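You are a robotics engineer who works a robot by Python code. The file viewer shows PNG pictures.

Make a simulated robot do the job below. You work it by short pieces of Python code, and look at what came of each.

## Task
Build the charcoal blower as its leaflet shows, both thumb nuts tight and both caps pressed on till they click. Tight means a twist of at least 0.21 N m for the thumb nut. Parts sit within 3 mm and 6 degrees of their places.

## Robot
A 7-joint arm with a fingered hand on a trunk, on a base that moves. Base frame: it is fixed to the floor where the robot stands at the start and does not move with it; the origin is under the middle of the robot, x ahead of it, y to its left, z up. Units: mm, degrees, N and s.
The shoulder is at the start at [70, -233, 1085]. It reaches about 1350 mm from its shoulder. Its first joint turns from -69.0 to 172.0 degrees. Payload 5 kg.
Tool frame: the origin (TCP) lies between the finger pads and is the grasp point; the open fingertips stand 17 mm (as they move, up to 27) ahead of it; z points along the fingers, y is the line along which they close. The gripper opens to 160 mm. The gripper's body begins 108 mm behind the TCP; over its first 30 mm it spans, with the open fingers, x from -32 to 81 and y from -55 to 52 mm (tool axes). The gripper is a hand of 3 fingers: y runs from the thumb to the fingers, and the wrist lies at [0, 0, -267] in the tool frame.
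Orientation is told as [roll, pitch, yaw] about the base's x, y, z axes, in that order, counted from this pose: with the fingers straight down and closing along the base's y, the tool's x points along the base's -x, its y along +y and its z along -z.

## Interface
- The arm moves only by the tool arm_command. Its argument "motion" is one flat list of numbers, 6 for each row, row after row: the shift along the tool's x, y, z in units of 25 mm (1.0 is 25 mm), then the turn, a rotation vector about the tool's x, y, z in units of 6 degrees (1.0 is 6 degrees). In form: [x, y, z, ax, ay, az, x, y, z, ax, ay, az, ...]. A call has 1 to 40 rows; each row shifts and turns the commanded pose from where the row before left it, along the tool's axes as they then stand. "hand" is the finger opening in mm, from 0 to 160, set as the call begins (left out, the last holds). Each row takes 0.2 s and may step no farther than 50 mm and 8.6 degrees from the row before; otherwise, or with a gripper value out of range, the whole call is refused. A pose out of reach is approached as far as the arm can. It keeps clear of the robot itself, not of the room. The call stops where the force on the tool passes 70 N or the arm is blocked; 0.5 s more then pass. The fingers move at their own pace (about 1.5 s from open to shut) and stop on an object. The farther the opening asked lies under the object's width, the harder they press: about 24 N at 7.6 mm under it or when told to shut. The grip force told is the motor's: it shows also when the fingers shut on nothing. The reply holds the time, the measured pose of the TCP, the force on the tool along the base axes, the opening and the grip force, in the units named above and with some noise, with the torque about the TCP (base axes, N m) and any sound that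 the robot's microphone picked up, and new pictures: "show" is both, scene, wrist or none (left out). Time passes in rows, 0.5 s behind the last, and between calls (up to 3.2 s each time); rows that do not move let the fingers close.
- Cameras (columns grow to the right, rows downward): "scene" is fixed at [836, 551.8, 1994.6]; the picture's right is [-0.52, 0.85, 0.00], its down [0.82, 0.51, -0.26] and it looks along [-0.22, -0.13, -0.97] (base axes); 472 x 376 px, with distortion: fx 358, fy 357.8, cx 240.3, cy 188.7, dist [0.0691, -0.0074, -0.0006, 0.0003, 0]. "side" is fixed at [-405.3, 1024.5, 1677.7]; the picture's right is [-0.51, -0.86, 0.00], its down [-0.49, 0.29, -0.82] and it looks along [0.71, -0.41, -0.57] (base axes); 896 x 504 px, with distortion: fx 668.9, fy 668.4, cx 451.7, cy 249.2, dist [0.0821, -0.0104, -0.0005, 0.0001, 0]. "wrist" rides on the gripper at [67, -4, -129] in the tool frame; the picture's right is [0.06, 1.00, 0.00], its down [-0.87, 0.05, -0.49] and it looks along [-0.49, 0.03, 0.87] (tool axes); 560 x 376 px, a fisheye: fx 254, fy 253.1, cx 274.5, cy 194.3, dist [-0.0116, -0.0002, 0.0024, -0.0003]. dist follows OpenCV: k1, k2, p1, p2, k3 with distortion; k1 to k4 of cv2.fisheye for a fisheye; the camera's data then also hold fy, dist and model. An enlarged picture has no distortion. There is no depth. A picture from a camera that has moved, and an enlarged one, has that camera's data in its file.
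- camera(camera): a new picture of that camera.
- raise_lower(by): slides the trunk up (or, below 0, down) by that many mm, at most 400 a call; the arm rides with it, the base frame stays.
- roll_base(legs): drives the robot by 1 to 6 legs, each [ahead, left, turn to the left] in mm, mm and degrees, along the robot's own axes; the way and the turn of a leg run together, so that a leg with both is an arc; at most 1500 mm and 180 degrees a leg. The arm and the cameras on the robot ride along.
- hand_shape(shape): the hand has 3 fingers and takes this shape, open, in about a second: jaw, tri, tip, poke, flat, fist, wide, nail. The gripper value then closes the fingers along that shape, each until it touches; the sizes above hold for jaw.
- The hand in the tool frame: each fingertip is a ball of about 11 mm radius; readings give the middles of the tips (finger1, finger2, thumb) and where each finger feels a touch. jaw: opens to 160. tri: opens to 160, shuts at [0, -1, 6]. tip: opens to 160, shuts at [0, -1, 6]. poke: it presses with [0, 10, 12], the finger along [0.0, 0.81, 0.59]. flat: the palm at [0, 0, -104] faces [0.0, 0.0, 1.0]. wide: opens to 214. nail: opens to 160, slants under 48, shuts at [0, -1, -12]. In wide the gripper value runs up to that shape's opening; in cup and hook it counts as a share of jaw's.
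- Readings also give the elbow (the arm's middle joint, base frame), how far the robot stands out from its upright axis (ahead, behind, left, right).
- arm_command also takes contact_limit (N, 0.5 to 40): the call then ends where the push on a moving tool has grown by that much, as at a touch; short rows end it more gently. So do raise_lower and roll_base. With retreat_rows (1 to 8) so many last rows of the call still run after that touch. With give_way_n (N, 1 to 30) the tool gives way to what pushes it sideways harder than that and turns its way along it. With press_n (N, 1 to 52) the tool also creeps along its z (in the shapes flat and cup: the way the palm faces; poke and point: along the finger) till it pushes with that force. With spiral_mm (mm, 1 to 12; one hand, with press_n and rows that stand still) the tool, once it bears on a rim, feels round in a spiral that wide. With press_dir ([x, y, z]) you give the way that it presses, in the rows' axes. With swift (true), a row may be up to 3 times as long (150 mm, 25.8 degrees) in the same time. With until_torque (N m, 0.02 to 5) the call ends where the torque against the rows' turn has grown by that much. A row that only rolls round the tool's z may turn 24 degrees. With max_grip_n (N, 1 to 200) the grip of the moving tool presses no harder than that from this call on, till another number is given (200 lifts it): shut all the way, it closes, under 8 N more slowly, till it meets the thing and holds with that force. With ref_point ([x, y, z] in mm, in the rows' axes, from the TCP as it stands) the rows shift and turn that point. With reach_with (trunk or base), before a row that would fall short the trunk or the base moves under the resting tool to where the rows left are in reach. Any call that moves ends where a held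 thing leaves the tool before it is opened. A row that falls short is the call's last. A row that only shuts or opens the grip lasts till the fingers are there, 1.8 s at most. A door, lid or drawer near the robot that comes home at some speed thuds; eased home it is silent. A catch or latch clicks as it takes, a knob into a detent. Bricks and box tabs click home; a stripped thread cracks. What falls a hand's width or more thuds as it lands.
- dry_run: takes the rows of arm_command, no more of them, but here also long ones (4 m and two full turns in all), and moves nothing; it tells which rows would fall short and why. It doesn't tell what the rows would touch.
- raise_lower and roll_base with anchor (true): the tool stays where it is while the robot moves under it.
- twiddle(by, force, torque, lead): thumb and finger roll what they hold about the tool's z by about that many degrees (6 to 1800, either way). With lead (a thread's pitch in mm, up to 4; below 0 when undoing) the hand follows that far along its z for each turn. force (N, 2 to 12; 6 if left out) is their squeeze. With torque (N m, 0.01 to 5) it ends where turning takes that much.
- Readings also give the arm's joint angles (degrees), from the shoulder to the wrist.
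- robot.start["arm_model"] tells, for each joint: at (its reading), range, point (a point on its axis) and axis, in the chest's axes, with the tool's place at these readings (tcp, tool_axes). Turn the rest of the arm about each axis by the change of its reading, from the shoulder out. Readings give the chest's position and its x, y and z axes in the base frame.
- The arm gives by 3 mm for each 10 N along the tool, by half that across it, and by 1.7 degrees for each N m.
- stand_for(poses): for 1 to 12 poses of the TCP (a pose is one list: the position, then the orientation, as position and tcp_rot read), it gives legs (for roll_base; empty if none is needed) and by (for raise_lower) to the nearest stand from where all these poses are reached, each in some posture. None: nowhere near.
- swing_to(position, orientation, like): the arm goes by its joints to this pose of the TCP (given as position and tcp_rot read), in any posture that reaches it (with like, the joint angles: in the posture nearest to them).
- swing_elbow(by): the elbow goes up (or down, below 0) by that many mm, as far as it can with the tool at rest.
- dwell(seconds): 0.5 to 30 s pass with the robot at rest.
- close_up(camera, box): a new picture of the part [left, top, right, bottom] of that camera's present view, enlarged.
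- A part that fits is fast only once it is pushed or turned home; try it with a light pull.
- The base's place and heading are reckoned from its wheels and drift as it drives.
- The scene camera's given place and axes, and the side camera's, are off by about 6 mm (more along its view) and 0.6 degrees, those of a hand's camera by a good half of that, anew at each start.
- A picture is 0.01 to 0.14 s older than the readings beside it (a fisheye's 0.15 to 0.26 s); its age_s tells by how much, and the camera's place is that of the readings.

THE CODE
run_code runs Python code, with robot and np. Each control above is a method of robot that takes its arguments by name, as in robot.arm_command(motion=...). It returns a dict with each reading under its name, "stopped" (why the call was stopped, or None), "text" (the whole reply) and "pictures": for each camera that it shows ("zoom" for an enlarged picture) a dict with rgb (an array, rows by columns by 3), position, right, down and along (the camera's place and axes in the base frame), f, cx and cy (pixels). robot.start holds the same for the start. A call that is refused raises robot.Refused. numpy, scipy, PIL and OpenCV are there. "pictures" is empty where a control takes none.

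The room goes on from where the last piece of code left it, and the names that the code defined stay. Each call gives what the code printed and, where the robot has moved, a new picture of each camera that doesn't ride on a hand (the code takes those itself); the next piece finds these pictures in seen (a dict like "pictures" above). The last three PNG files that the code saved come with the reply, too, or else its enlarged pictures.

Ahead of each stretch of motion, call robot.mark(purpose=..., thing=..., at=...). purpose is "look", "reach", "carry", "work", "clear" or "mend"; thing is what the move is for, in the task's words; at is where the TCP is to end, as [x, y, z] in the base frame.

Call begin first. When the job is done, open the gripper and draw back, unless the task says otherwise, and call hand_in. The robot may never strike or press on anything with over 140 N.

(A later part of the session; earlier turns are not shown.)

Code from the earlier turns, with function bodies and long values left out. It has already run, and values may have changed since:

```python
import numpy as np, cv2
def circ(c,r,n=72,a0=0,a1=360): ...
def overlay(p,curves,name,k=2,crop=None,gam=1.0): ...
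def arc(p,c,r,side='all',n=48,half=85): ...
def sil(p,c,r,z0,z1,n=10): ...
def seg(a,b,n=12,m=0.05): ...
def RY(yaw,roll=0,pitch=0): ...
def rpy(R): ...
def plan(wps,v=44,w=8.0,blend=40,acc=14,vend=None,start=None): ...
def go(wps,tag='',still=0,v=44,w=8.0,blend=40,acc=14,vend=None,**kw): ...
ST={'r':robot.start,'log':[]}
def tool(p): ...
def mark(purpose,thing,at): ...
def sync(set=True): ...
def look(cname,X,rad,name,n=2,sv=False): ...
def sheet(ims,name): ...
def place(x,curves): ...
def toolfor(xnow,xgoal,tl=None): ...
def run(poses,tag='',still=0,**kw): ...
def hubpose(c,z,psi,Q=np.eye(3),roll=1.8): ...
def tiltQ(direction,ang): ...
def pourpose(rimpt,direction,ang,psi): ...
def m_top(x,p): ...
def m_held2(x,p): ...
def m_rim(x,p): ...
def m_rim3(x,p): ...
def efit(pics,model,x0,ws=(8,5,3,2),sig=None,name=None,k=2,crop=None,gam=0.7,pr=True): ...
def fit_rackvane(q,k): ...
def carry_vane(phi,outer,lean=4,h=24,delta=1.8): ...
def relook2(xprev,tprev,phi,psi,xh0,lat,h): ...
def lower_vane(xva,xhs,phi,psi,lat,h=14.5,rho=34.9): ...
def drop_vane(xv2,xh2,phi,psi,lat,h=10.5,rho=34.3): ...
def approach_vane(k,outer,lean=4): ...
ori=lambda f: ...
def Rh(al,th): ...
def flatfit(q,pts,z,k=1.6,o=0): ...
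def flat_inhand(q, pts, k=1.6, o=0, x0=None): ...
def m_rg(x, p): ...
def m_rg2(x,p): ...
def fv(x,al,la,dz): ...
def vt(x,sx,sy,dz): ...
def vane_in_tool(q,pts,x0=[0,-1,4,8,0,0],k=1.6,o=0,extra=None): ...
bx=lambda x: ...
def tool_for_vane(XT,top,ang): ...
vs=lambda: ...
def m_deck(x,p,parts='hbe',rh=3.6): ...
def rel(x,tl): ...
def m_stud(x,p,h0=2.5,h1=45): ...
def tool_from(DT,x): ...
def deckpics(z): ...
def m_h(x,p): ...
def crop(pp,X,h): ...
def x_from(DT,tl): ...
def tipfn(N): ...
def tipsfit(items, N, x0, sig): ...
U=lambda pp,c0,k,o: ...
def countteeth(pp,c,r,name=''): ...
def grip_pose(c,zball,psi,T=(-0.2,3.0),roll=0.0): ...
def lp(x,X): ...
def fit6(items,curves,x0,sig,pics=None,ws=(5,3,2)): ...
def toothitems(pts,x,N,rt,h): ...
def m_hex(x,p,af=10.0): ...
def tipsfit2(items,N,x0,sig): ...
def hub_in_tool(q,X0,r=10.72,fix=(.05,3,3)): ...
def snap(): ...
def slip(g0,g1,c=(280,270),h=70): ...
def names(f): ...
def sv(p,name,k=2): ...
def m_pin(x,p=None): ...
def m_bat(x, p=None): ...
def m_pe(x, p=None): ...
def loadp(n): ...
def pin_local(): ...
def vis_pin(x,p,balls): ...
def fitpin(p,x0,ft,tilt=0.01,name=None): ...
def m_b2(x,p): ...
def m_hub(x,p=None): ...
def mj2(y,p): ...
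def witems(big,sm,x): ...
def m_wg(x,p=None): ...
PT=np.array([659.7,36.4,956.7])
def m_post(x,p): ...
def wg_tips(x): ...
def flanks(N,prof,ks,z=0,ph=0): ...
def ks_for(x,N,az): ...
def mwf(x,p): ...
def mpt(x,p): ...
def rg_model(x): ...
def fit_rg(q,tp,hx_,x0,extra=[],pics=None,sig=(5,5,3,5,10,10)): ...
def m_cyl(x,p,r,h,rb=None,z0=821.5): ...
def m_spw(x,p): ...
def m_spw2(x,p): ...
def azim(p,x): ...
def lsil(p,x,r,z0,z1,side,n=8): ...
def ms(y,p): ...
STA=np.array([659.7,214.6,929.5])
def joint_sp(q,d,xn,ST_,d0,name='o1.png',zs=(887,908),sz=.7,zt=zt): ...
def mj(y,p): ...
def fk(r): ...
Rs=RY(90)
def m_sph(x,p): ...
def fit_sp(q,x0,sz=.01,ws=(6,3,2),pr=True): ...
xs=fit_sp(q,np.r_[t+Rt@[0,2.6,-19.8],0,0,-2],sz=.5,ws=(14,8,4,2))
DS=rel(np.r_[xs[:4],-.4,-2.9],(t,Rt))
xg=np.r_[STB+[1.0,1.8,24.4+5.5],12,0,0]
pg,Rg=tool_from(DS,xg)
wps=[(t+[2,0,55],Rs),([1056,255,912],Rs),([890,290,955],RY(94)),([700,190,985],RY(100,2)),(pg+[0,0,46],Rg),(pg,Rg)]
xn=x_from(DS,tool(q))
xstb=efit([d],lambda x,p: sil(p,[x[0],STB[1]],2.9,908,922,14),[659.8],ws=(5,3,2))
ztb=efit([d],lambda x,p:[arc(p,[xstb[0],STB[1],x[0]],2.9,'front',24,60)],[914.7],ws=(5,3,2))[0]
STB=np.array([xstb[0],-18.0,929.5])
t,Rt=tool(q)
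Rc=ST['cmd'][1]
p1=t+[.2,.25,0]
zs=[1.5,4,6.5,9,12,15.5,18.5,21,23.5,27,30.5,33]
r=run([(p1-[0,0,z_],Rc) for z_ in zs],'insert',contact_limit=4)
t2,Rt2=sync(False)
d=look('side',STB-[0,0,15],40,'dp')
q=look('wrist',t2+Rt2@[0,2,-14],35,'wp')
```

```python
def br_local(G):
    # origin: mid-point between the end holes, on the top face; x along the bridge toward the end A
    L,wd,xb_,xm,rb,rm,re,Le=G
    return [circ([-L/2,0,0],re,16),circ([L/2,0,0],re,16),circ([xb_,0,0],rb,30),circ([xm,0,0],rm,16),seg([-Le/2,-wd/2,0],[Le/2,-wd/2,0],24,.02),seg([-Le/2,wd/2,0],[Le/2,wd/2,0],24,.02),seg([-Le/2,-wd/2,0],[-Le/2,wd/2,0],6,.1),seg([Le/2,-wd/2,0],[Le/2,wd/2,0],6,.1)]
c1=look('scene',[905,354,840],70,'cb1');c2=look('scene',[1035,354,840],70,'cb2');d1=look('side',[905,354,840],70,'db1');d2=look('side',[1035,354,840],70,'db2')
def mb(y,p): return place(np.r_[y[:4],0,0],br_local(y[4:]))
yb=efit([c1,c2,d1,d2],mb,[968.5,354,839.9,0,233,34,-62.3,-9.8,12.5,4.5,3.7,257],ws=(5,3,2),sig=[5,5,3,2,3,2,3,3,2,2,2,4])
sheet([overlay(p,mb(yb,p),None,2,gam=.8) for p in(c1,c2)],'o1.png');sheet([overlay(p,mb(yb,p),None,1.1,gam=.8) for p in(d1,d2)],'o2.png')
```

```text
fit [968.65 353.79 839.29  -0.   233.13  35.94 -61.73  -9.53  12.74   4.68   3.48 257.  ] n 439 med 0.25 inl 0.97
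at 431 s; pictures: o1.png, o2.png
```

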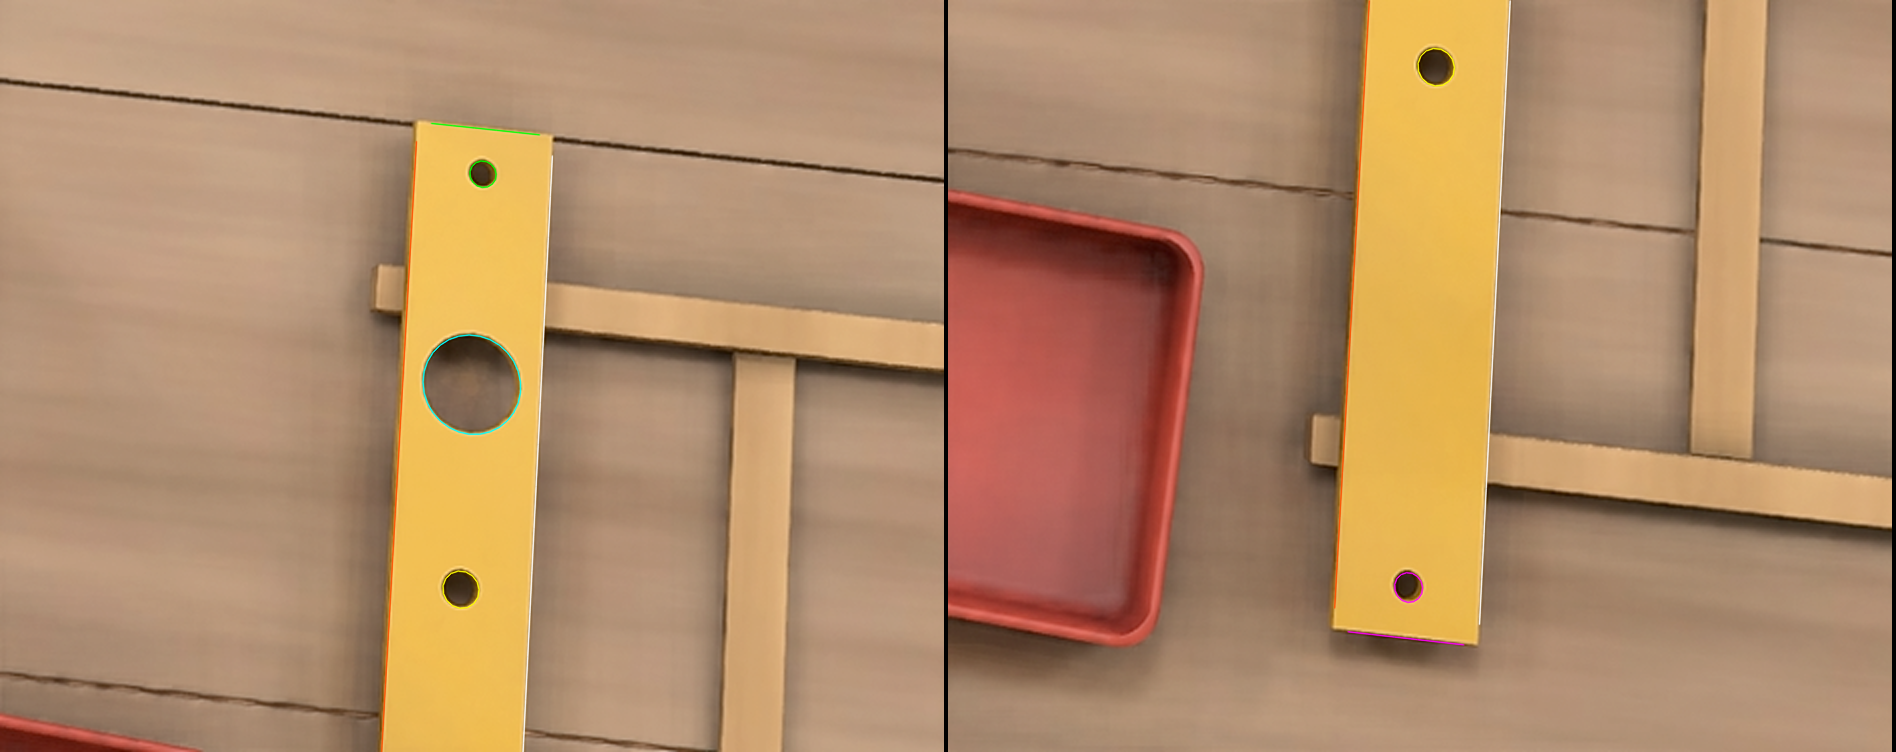

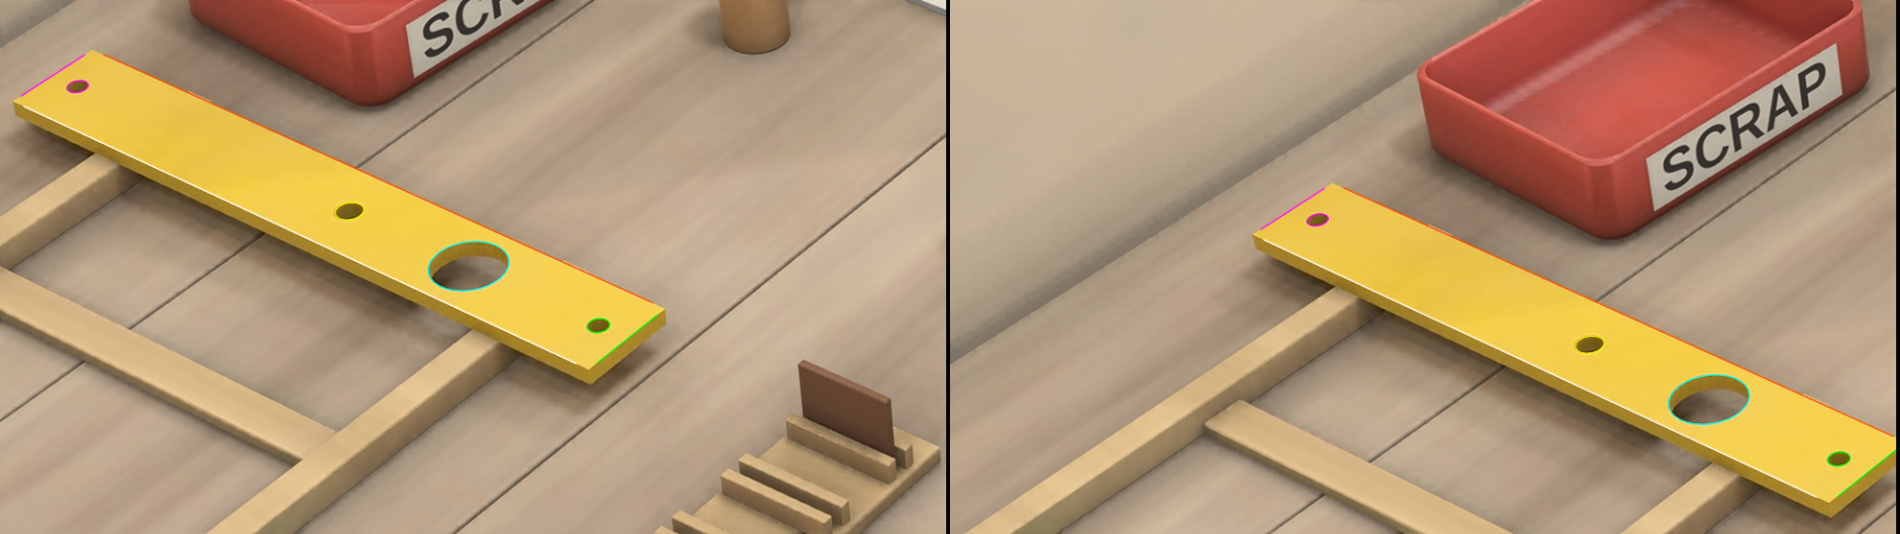

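```python
BG=yb[4:].copy()
p0,R0_=ST['cmd']
mark('clear','spacer',p0+[0,0,65])
r=run([],'release',still=1,hand=27)
Rb=RY(0); pb=np.array([972.3+1.2,353.8+2.5,836.5-.3])-Rb@[0,-1,-12.7]
mark('reach','bridge',pb)
ps=plan([(p0+[0,0,78],RY(100,2)),([720,180,975],RY(62)),(pb+[0,0,75],Rb),(pb+[0,0,24],Rb)],v=44,blend=[14,70,36],vend=5)
r=run(ps[:4],'up'); r=run(ps[4:],'tobridge',hand=46,still=2) if False else r
```

```text
release t 432.6 p [662.9 -14.5 905.9] rpy [  3.1  -0.5 102. ] F [-0.1 -0.4 -0.3] T [ 0.   -0.01  0.02] w 25.8 g 0.0  ['mean force: [-0.21, -0.05, 0.03]']
up t 434.0 p [672.1  22.6 981.8] rpy [ 1.4  0.2 92.7] F [-0.6  0.4 -0.8] T [ 0.01 -0.   -0.01] w 25.8 g 0.0  []
at 434 s; pictures: scene, side
```

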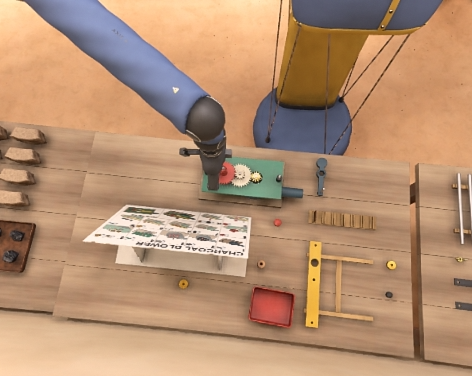

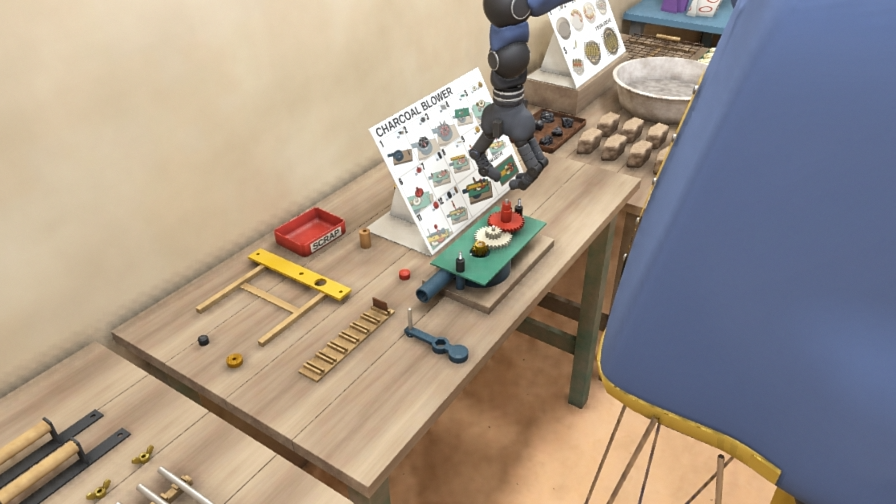

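```python
r=go([([720,180,975],RY(62)),(pb+[0,0,75],Rb),(pb+[0,0,24],Rb)],'tobridge',v=44,blend=[70,36],vend=5,hand=46,still=2)
print(r['fingertips'])
t,Rt=sync(False)
q=look('wrist',[945,355,839],85,'wp')
def mbw(y,p):
    L=br_local(BG);return place(np.r_[y[:4],0,0],[L[0],L[2],L[3],L[4][:9],L[5][:9],L[6]])
yw=efit([q],mbw,[968.65+1.2,353.8+2.5,839.0,0],ws=(12,6,3,2),sig=[5,5,3,2],name='o1.png',k=1.7)
print((yw[:3]-t)@Rt)
d=look('side',[659.7,100,905],135,'dall'); c=look('scene',[659.7,100,905],135,'call')
sheet([overlay(d,[circ([*STA[:2],909.2],8.64),circ([*STB[:2],909.2],8.64)],None,1.7,gam=.7)],'o2.png')
```

```text
tobridge t 438.2 p [973.3 357.  847.7] rpy [ 0.1 -0.1  0.1] F [ 0.9 -0.1 -0.1] T [ 0.02  0.01 -0.02] w 47.6 g 0.1  ['mean force: [0.36, -0.06, -0.08]']
[[15.1, 33.3, -12.1], [-15.9, 34.5, -12.0], [0.5, -35.3, -12.9]]
true [973.3 357.2 846.8] [ 0.15 -0.04  0.13] -cmd [-0.2 -0.1 -0.7] -read [ 0.   0.2 -0.9]
fit [969.47 357.89 837.72  -0.16] n 78 med 0.22 inl 1.0
[3.82590614 0.65825828 9.02815932]
at 438 s; pictures: scene, side, o1.png, o2.png
```

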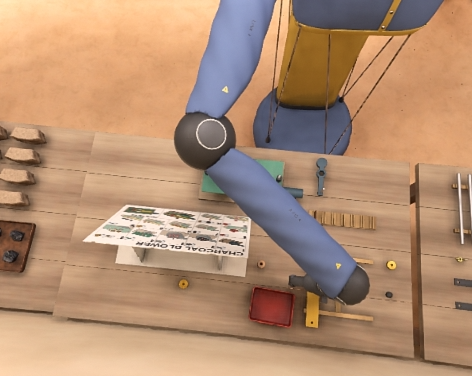

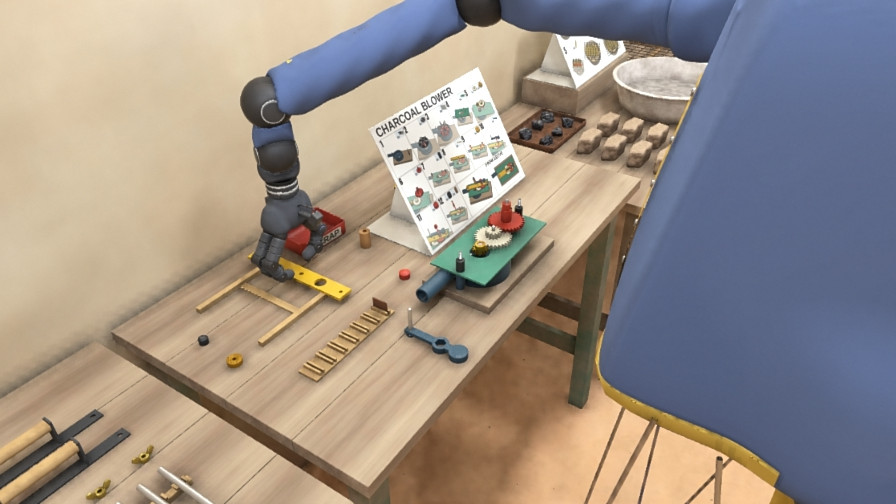

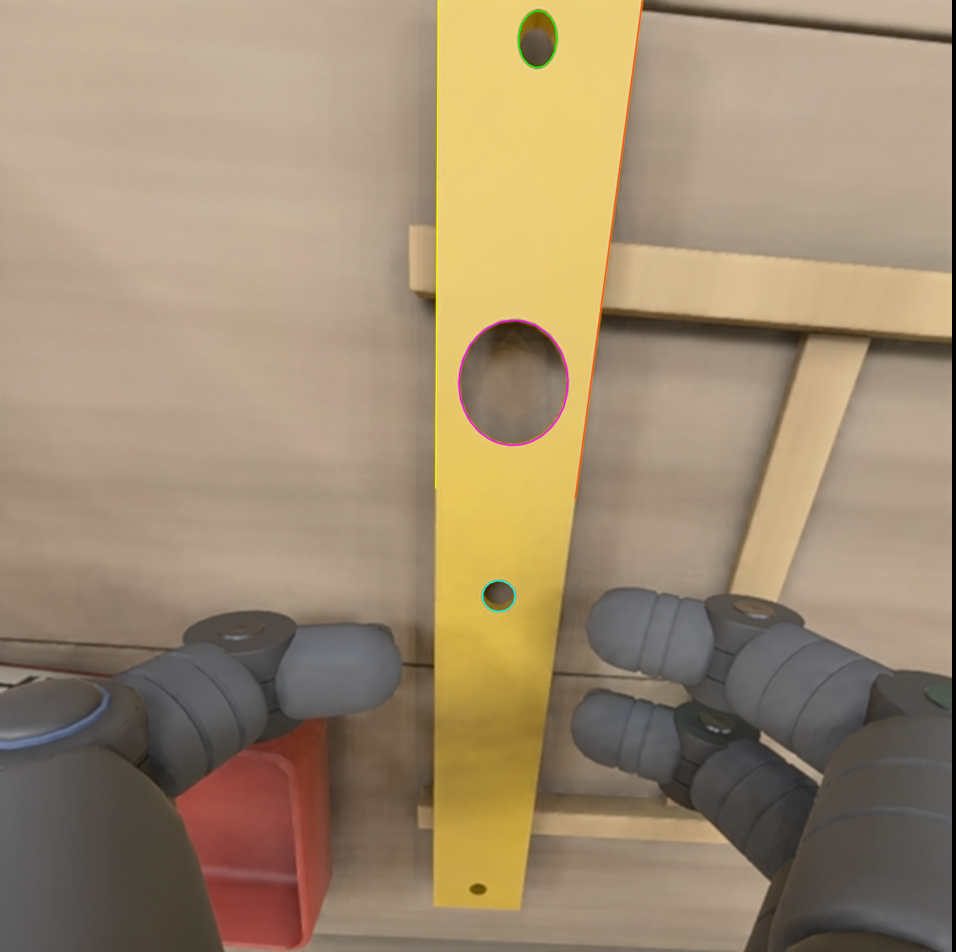

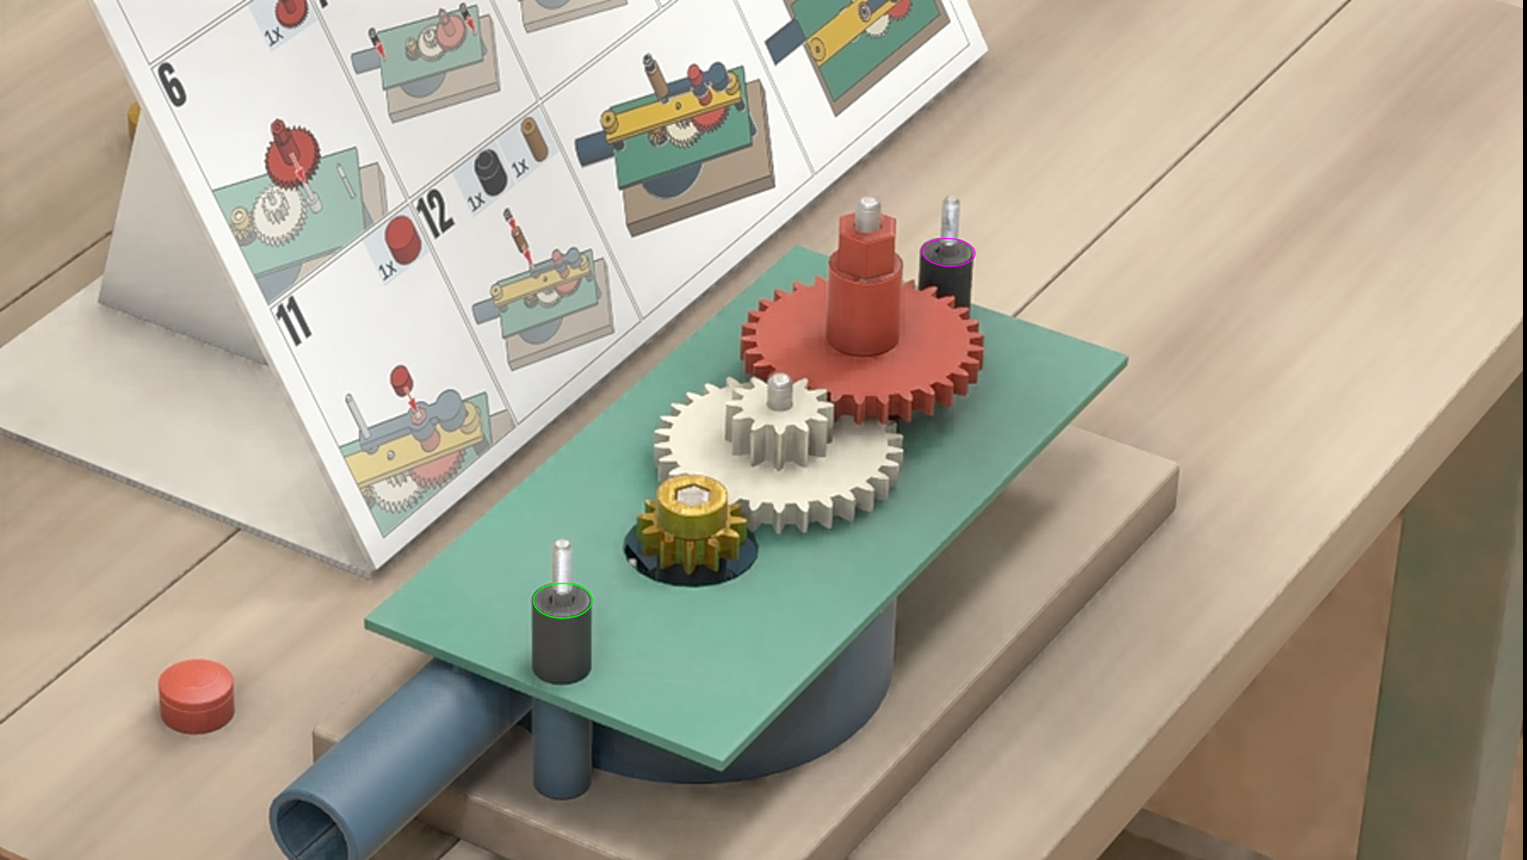

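```python
ST['cmd']=(t,ST['cmd'][1])
Rb=RY(-.25); pb=yw[:3]-Rb@[3.7,-.8,-15.6]; print(pb-t)
r=go([(pb+[0,0,12],Rb),(pb,Rb)],'down',v=13,acc=6,blend=4,vend=3,still=1)
assert not r['stopped']
r=run([],'close',still=3,hand=0,max_grip_n=12)
print(r['fingertips'])
mark('carry','bridge',[660,102,900])
r=run([(ST['cmd'][0]+[0,0,z_],ST['cmd'][1]) for z_ in(3,9)],'test',still=1)
print(r['fingertips'])
t,Rt=sync(False)
q=look('wrist',t+Rt@[20,0,-15],110,'wp')
def mbw6(y,p,ks=None):
    L=br_local(BG);return place(y,[L[0],L[1],L[2],L[3],L[4][:9],L[5][:9],L[4][17:],L[5][17:],L[7]])
xbr=efit([q],mbw6,np.r_[t+Rt@[3.7,-.8,-15.6],0,0,0],ws=(12,6,3,2),sig=[5,5,3,2,4,4],name='o1.png',k=2.2)
DB=rel(xbr,(t,Rt)); print(DB[0])
```

```text
[ -0.11839902   1.45656739 -24.62880943]
down t 439.6 p [974.1 360.6 823. ] rpy [ 0.2  0.  -0.5] F [0.  0.1 0. ] T [-0.04 -0.01  0.  ] w 47.6 g 0.2  []
close t 441.3 p [974.2 360.5 823.1] rpy [ 0.2  0.  -0.5] F [ 0.5 -0.4  0.2] T [ 0.01 -0.02 -0.01] w 30.5 g 11.7  ['mean force: [0.23, -0.13, 0.28]', 'touch: [[15.1, 17.2, -12.0], [-14.7, 17.0, -12.3], [0.9, -19.2, -12.8]]']
[[15.8, 24.6, -12.1], [-15.2, 25.1, -10.9], [-0.3, -28.7, -12.6]]
test t 442.2 p [974.  359.9 831.9] rpy [ 0.2  0.  -0.5] F [-0.  -0.1 -2.2] T [-0.03 -0.01  0.  ] w 30.5 g 12.0  ['touch: [[15.4, 16.3, -12.6], [-14.9, 16.6, -12.1], [-0.8, -18.6, -13.2]]']
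[[15.8, 24.6, -12.1], [-15.2, 25.1, -10.9], [-0.3, -28.7, -12.6]]
true [972.4 360.2 831.9] [ 0.19  0.01 -0.28] -cmd [-0.8  1.5  0.8] -read [-1.6  0.3 -0. ]
fit [968.76 358.75 847.15  -0.36  -0.96   0.44] n 116 med 0.25 inl 1.0
[  3.60698273  -1.43029684 -15.25599439]
at 442 s; pictures: scene, side, o1.png
```

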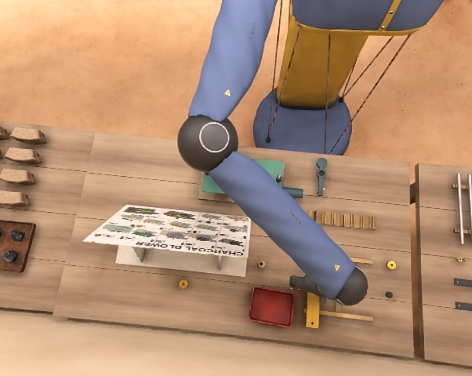

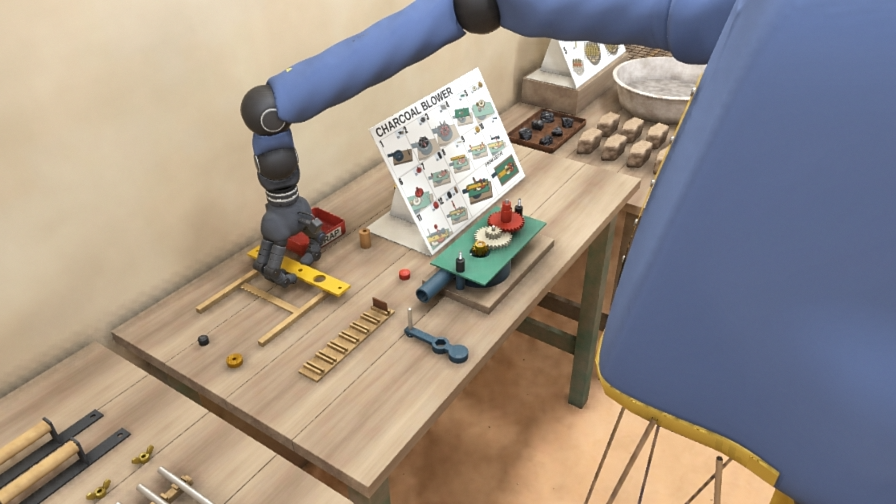

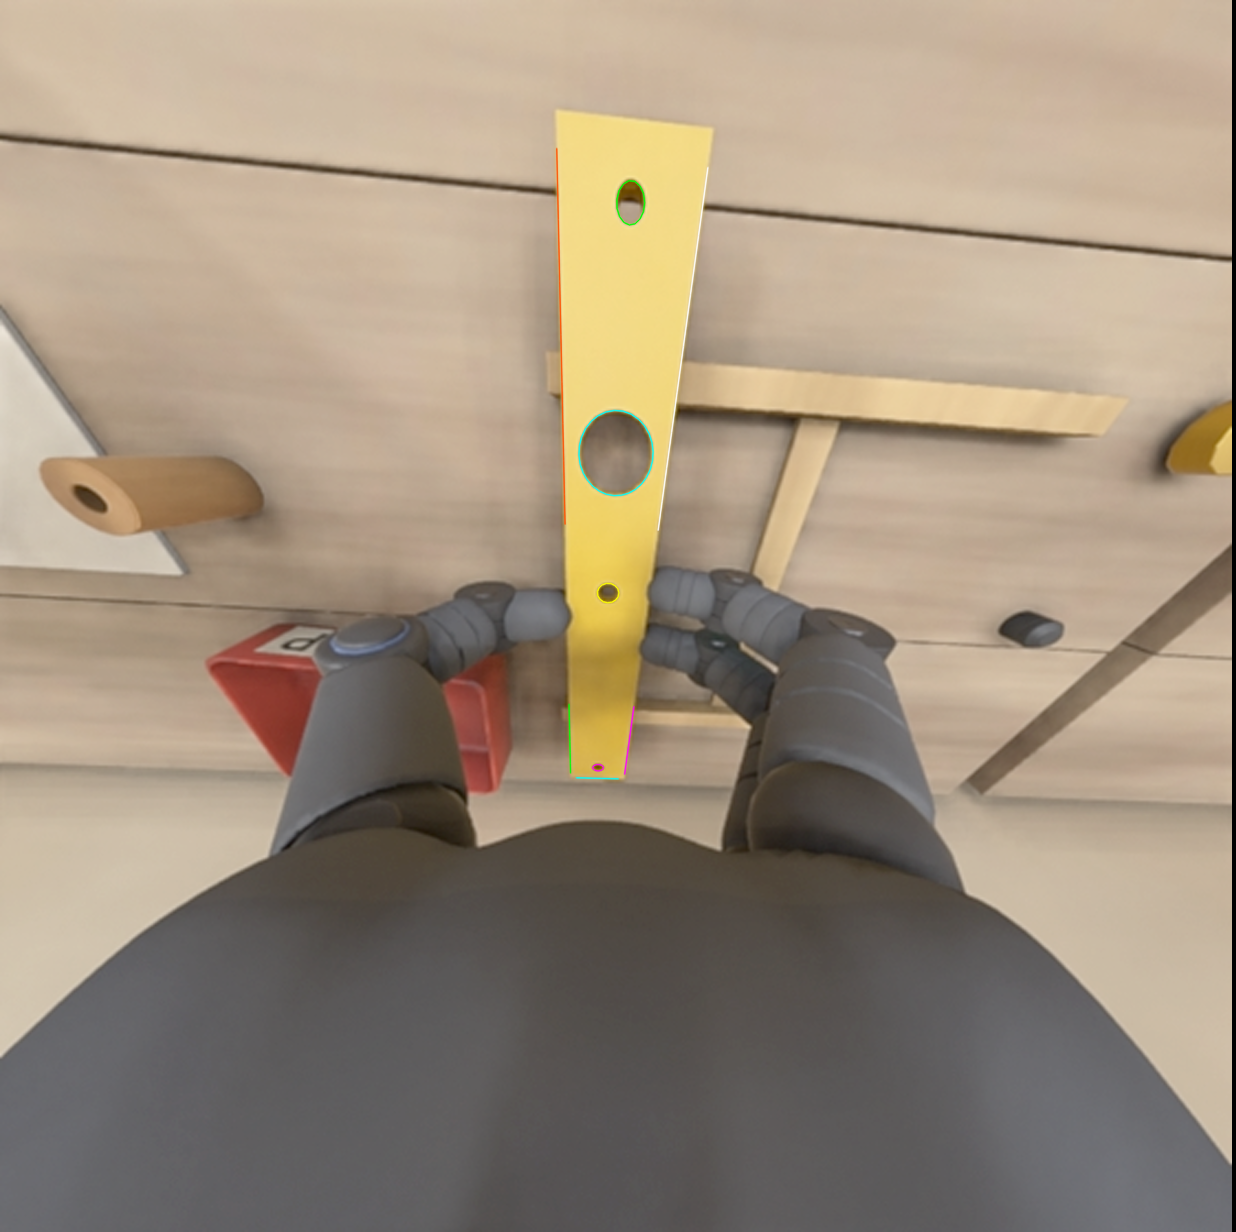

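```python
ST['cmd']=(t,ST['cmd'][1])
MID=(STA+STB)/2
yaw=np.degrees(np.arctan2(STA[1]-STB[1],STA[0]-STB[0])); print(MID,yaw)
xg=np.array([MID[0]+1.0,MID[1]+2.2,952+5.6,90.0,0,0])
pg,Rg=tool_from(DB,xg); print(pg,rpy(Rg))
wps=[(t+[-10,-2,90],RY(3)),([790,265,985],RY(45)),(pg+[0,6,42],Rg),(pg+[0,0,18],Rg),(pg,Rg)]
r=go(wps,'carry',v=38,w=7,blend=[40,80,22,8],acc=9,vend=4,still=2)
print(r['fingertips'])
t,Rt=sync(False)
def brpics():
    t,Rt=ST['true'];z=t[2]+10
    return look('wrist',t+Rt@[55,0,-5],85,'wp'),look('scene',[659.7,10,z],55,'cB'),look('scene',[659.7,195,z],45,'cA'),look('side',[659.7,10,z],55,'dB'),look('side',[659.7,195,z],45,'dA')
q,cB,cA,dB,dA=brpics()
xn=x_from(DB,tool(q)); xf=xn-[1,2.2,0,0,0,0]
full=lambda x: place(x,br_local(BG))
sheet([overlay(p,full(xf),None,2,gam=.8) for p in(cB,cA)],'o1.png');sheet([overlay(p,full(xf),None,2.2,crop(p,X,200),gam=.8) for p,X in((dB,[659.7,10,950]),(dA,[659.7,195,950]))],'o2.png')
overlay(q,full(xn),'o3.png',2,gam=.8);
```

```text
[659.52925157  98.3        929.5       ] 89.91587998717516
[658.78776006 104.21621885 942.40268567] [ 1.15160301 -0.42005023 90.07506071]
carry t 447.3 p [658.6 103.2 942.7] rpy [ 0.9 -0.8 90. ] F [-0.6  0.1 -0.5] T [0.   0.   0.01] w 30.2 g 11.8  ['mean force: [0.23, 0.4, -1.59]', 'touch: [[14.6, 17.2, -11.8], [-14.8, 17.0, -12.5], [-0.2, -18.1, -13.2]]']
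[[15.8, 24.6, -12.1], [-15.2, 25.1, -10.9], [-0.3, -28.7, -12.6]]
true [660.4 100.9 941.7] [ 0.92 -0.71 90.18] -cmd [ 1.6 -3.3 -0.7] -read [ 1.8 -2.3 -1. ]
at 447 s; pictures: scene, side, o1.png, o2.png, o3.png
```

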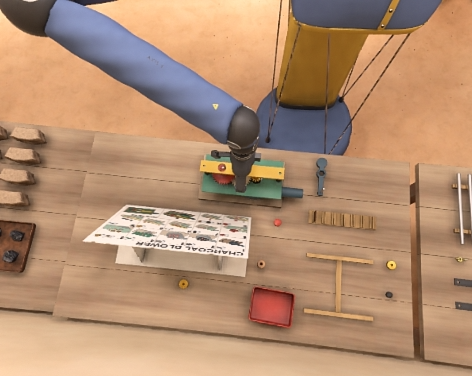

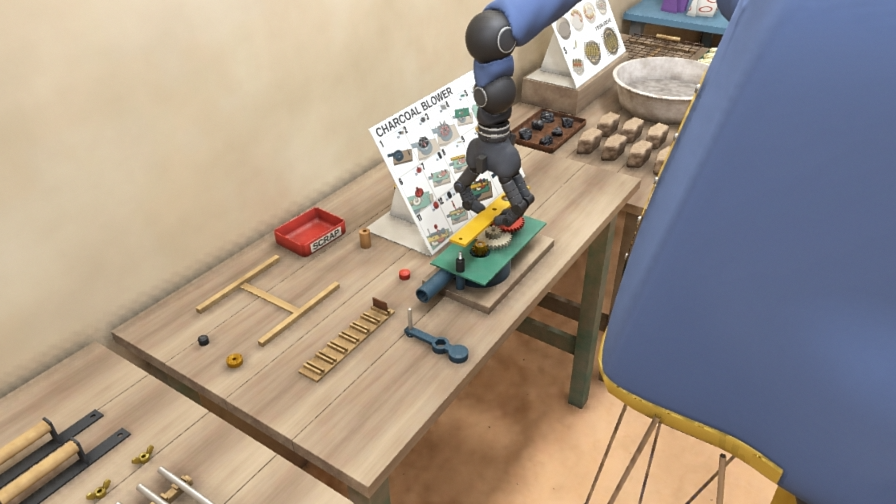

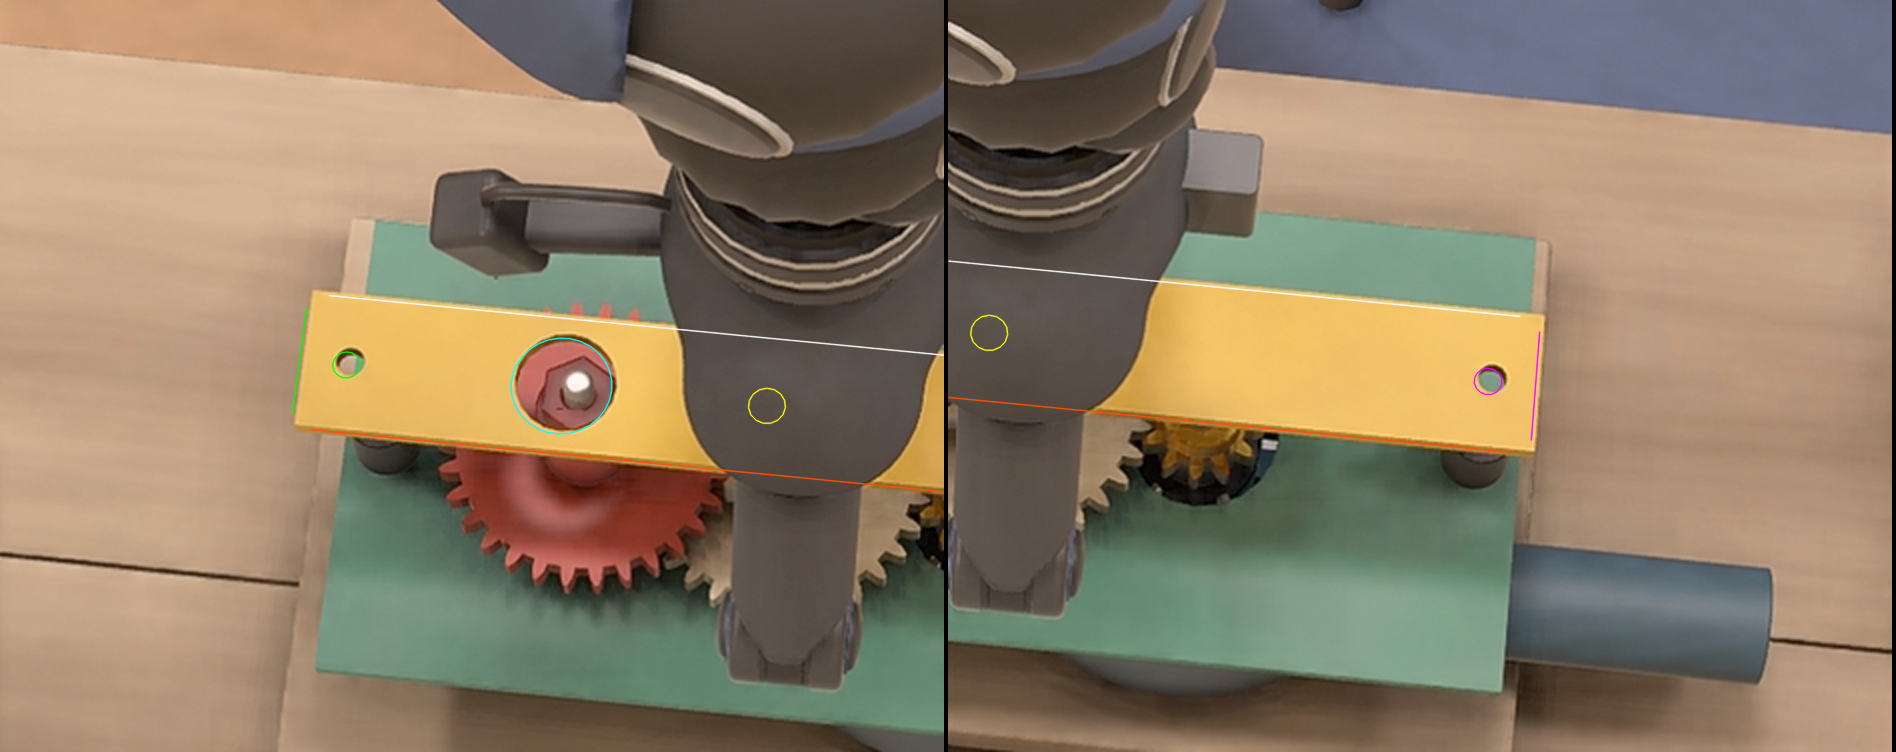

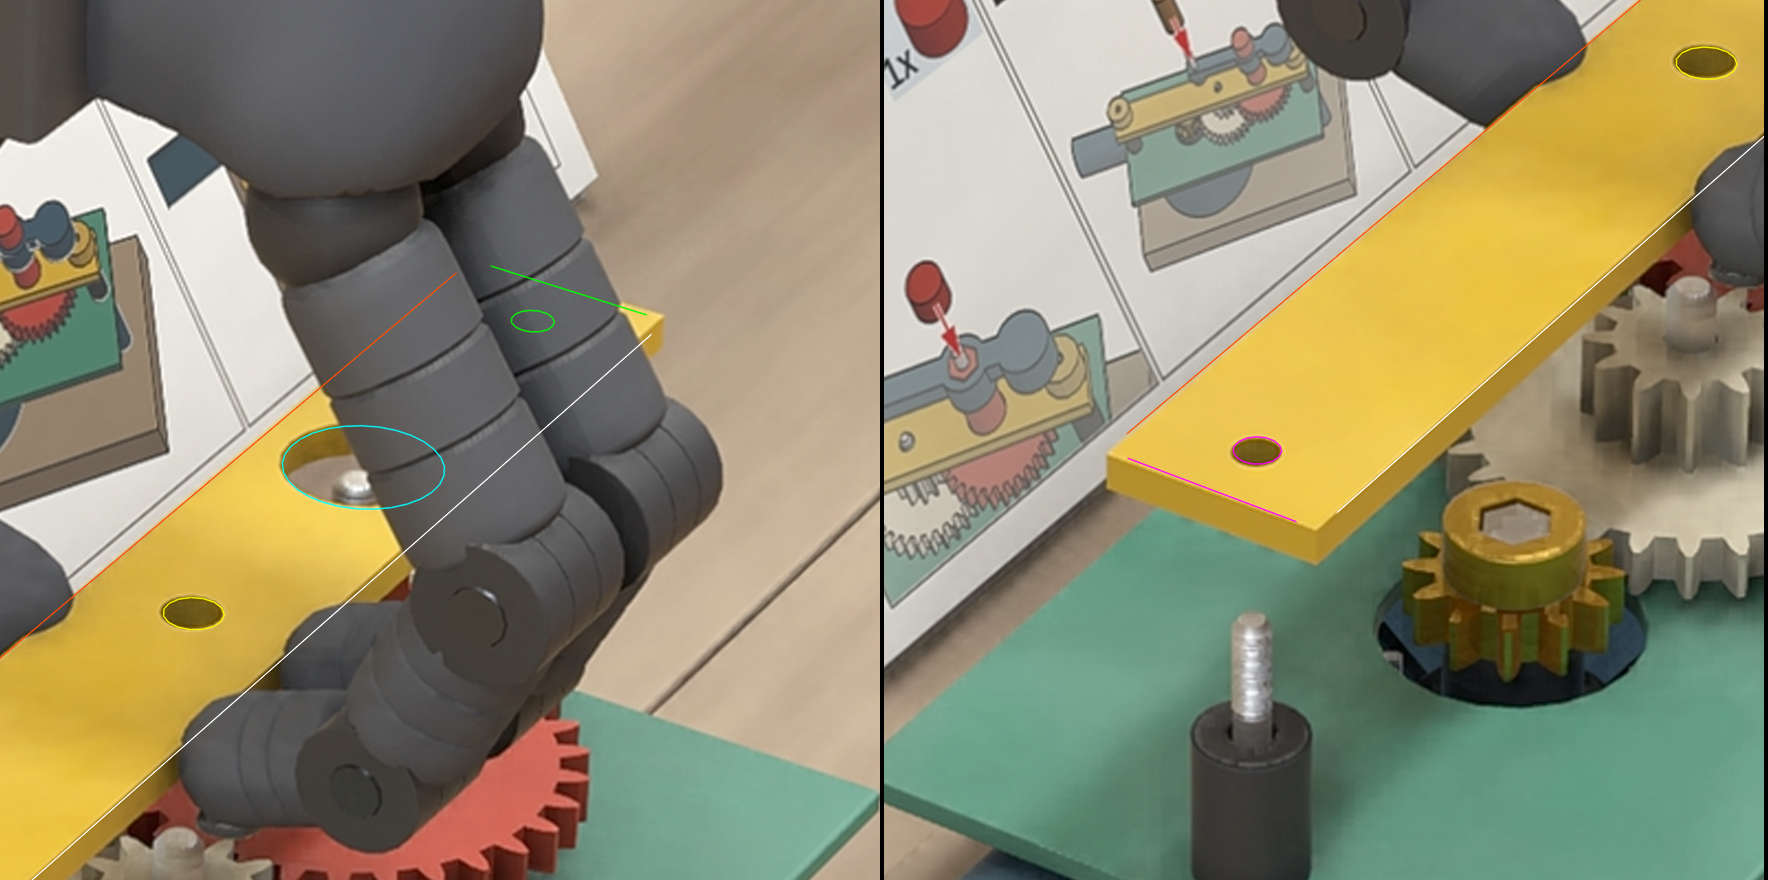

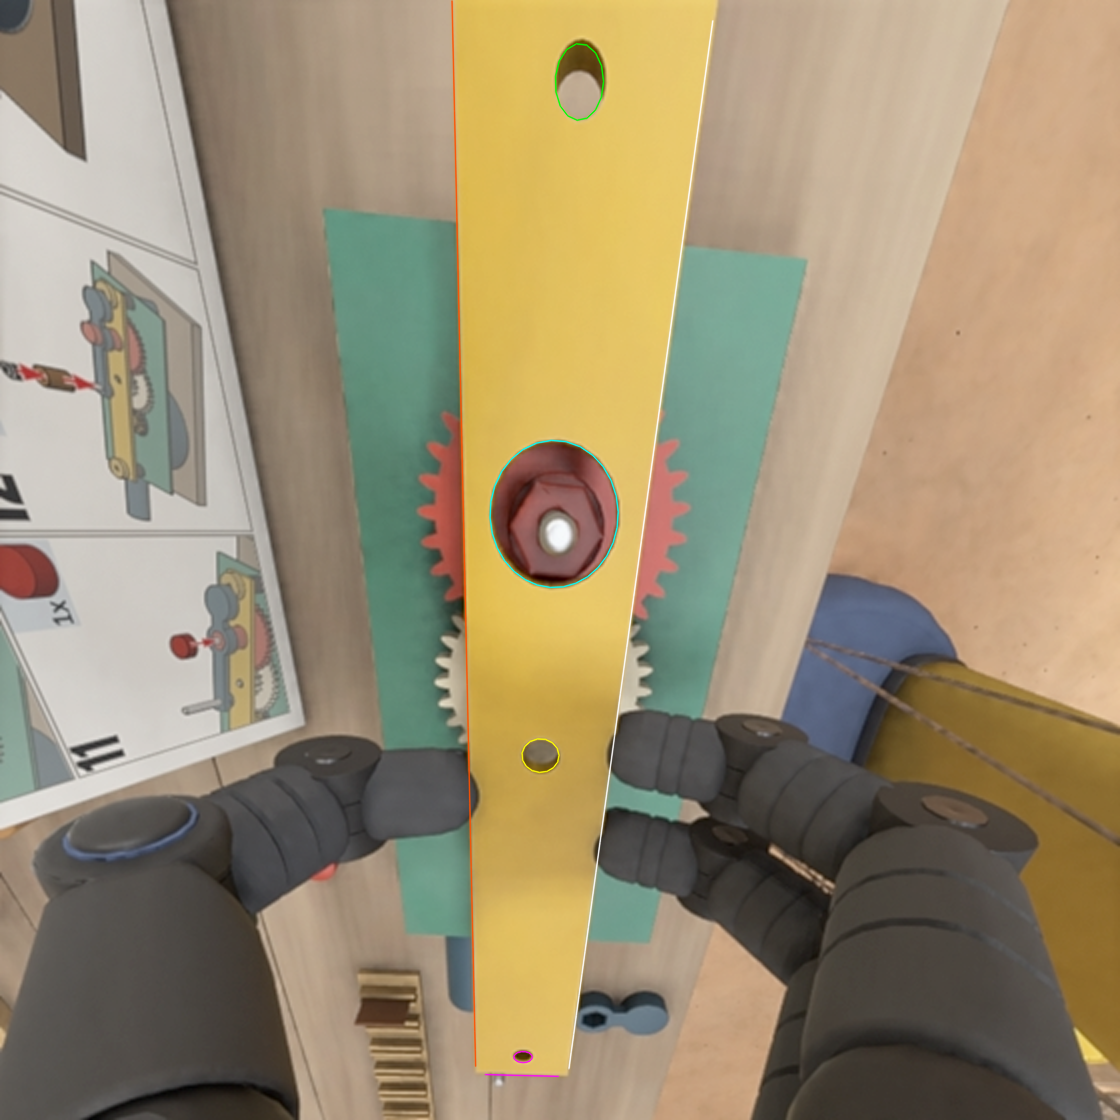

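```python
def fit_br(cB,cA,dB,dA,x0,name='o1.png',big=True):
    L=br_local(BG)
    def mod(y,p):
        if p is cB: cs=[L[0],L[6],L[4][:9],L[5][:8]]+([L[2]] if big else [])
        elif p is cA: cs=[L[1],L[7],L[4][16:],L[5][17:]]
        elif p is dA: cs=[L[1],L[3],L[4][16:],L[5][17:]]
        else: cs=[L[3],L[4][6:10]]
        return place(y,cs)
    x=efit([cB,cA,dB,dA],mod,x0,ws=(6,4,2),sig=[5,5,3,2,1.5,2])
    if name: sheet([overlay(p,mod(x,p),None,k,crop(p,X,h),gam=.8) for p,X,k,h in((cB,[659.7,10,x[2]],3,100),(cA,[659.7,195,x[2]],3,100),(dA,[659.7,195,x[2]],2,150))],name)
    H=place(x,[np.array([[-BG[0]/2,0,-5.6],[BG[0]/2,0,-5.6],[BG[2],0,-5.6]])])[0]
    print('B',(H[0]-STB).round(2),'A',(H[1]-STA).round(2),'post',(H[2]-PT).round(2));return x
xbf=fit_br(cB,cA,dB,dA,xf+[-.5,.7,.5,0,0,0])
```

```text
fit [660.56  96.07 957.94  90.15   0.06   0.78] n 173 med 0.22 inl 1.0
B [ 1.43 -2.48 22.71] A [ 0.49 -1.96 22.98] post [ 0.95 -2.05 -4.43]
at 447 s; pictures: o1.png
```

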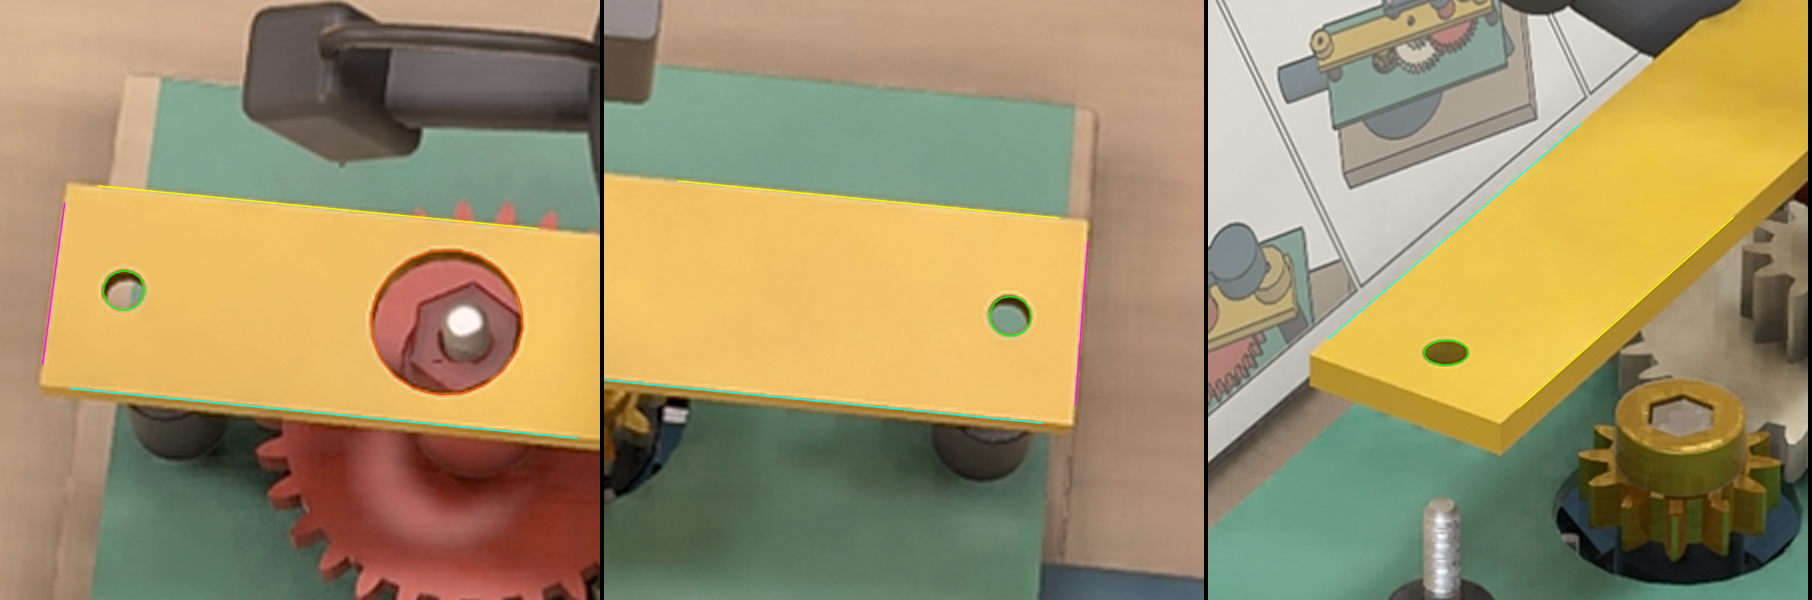

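```python
t,Rt=tool(q); Rc=ST['cmd'][1]; ST['cmd']=(t,Rc)
off=xn[:3]-xbf[:3]
xnow=np.r_[xn[:3],xbf[3],0.06,.55]; xgo=np.r_[xn[:3]+[-.88,2.45,0],89.98,0,0]
p1,R1=toolfor(xnow,xgo,(t,Rc)); print(p1-t,rpy(R1))
r=run([(p1-[0,0,z_],R1) for z_ in(1,4,9,13.5,16.5,17.8)],'lower',still=2)
t,Rt=sync(False)
q,cB,cA,dB,dA=brpics()
xn=x_from(DB,tool(q))
xbf=fit_br(cB,cA,dB,dA,np.r_[xbf[:3]+[-.88,2.45,-17.8],90,0,.2],name=None)
zc=xbf[2]
cB2=look('scene',[659.7,-18,zc],12,'cB2',n=4);cA2=look('scene',[659.7,214.6,zc],12,'cA2',n=4)
H=place(xbf,[np.array([[-BG[0]/2,0,0],[BG[0]/2,0,0]])])[0]
sheet([overlay(p,[circ(h_,3.48,24),circ(s_,1.7,16)],None,9,crop(p,h_,36),gam=.7) for p,h_,s_ in((cB2,H[0],STB),(cA2,H[1],STA))]+[overlay(q,[],None,4.5,crop(q,place(xn,[np.array([[BG[2],0,0]])])[0][0],72),gam=.7)],'o1.png')
overlay(dA,[circ(H[1],3.48),circ(H[1]-[0,0,5.6],3.48),circ(STA,1.7)],'o2.png',3,crop(dA,STA,150),gam=.8);
```

```text
[-0.72318606  2.43854516 -0.01946641] [ 0.60167157 -0.35931041 89.91262139]
lower t 449.0 p [658.2 105.2 923.7] rpy [ 0.5 -0.3 90.1] F [ 0.5 -0.3 -1.7] T [ 0.01 -0.    0.02] w 30.2 g 12.2  ['mean force: [-0.65, -0.47, -1.46]', 'touch: [[14.8, 17.3, -10.9], [-14.9, 17.0, -11.2], [0.1, -18.9, -14.0]]']
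true [658.7 104.1 924.3] [ 0.55 -0.27 90.1 ] -cmd [-1.   0.7  0.4] -read [ 0.5 -1.1  0.6]
fit [659.91  98.46 939.7   90.13  -0.06   0.6 ] n 173 med 0.23 inl 1.0
B [ 0.75 -0.11  4.72] A [-0.11  0.41  4.48] post [  0.29   0.32 -22.54]
at 449 s; pictures: scene, side, o1.png, o2.png
```

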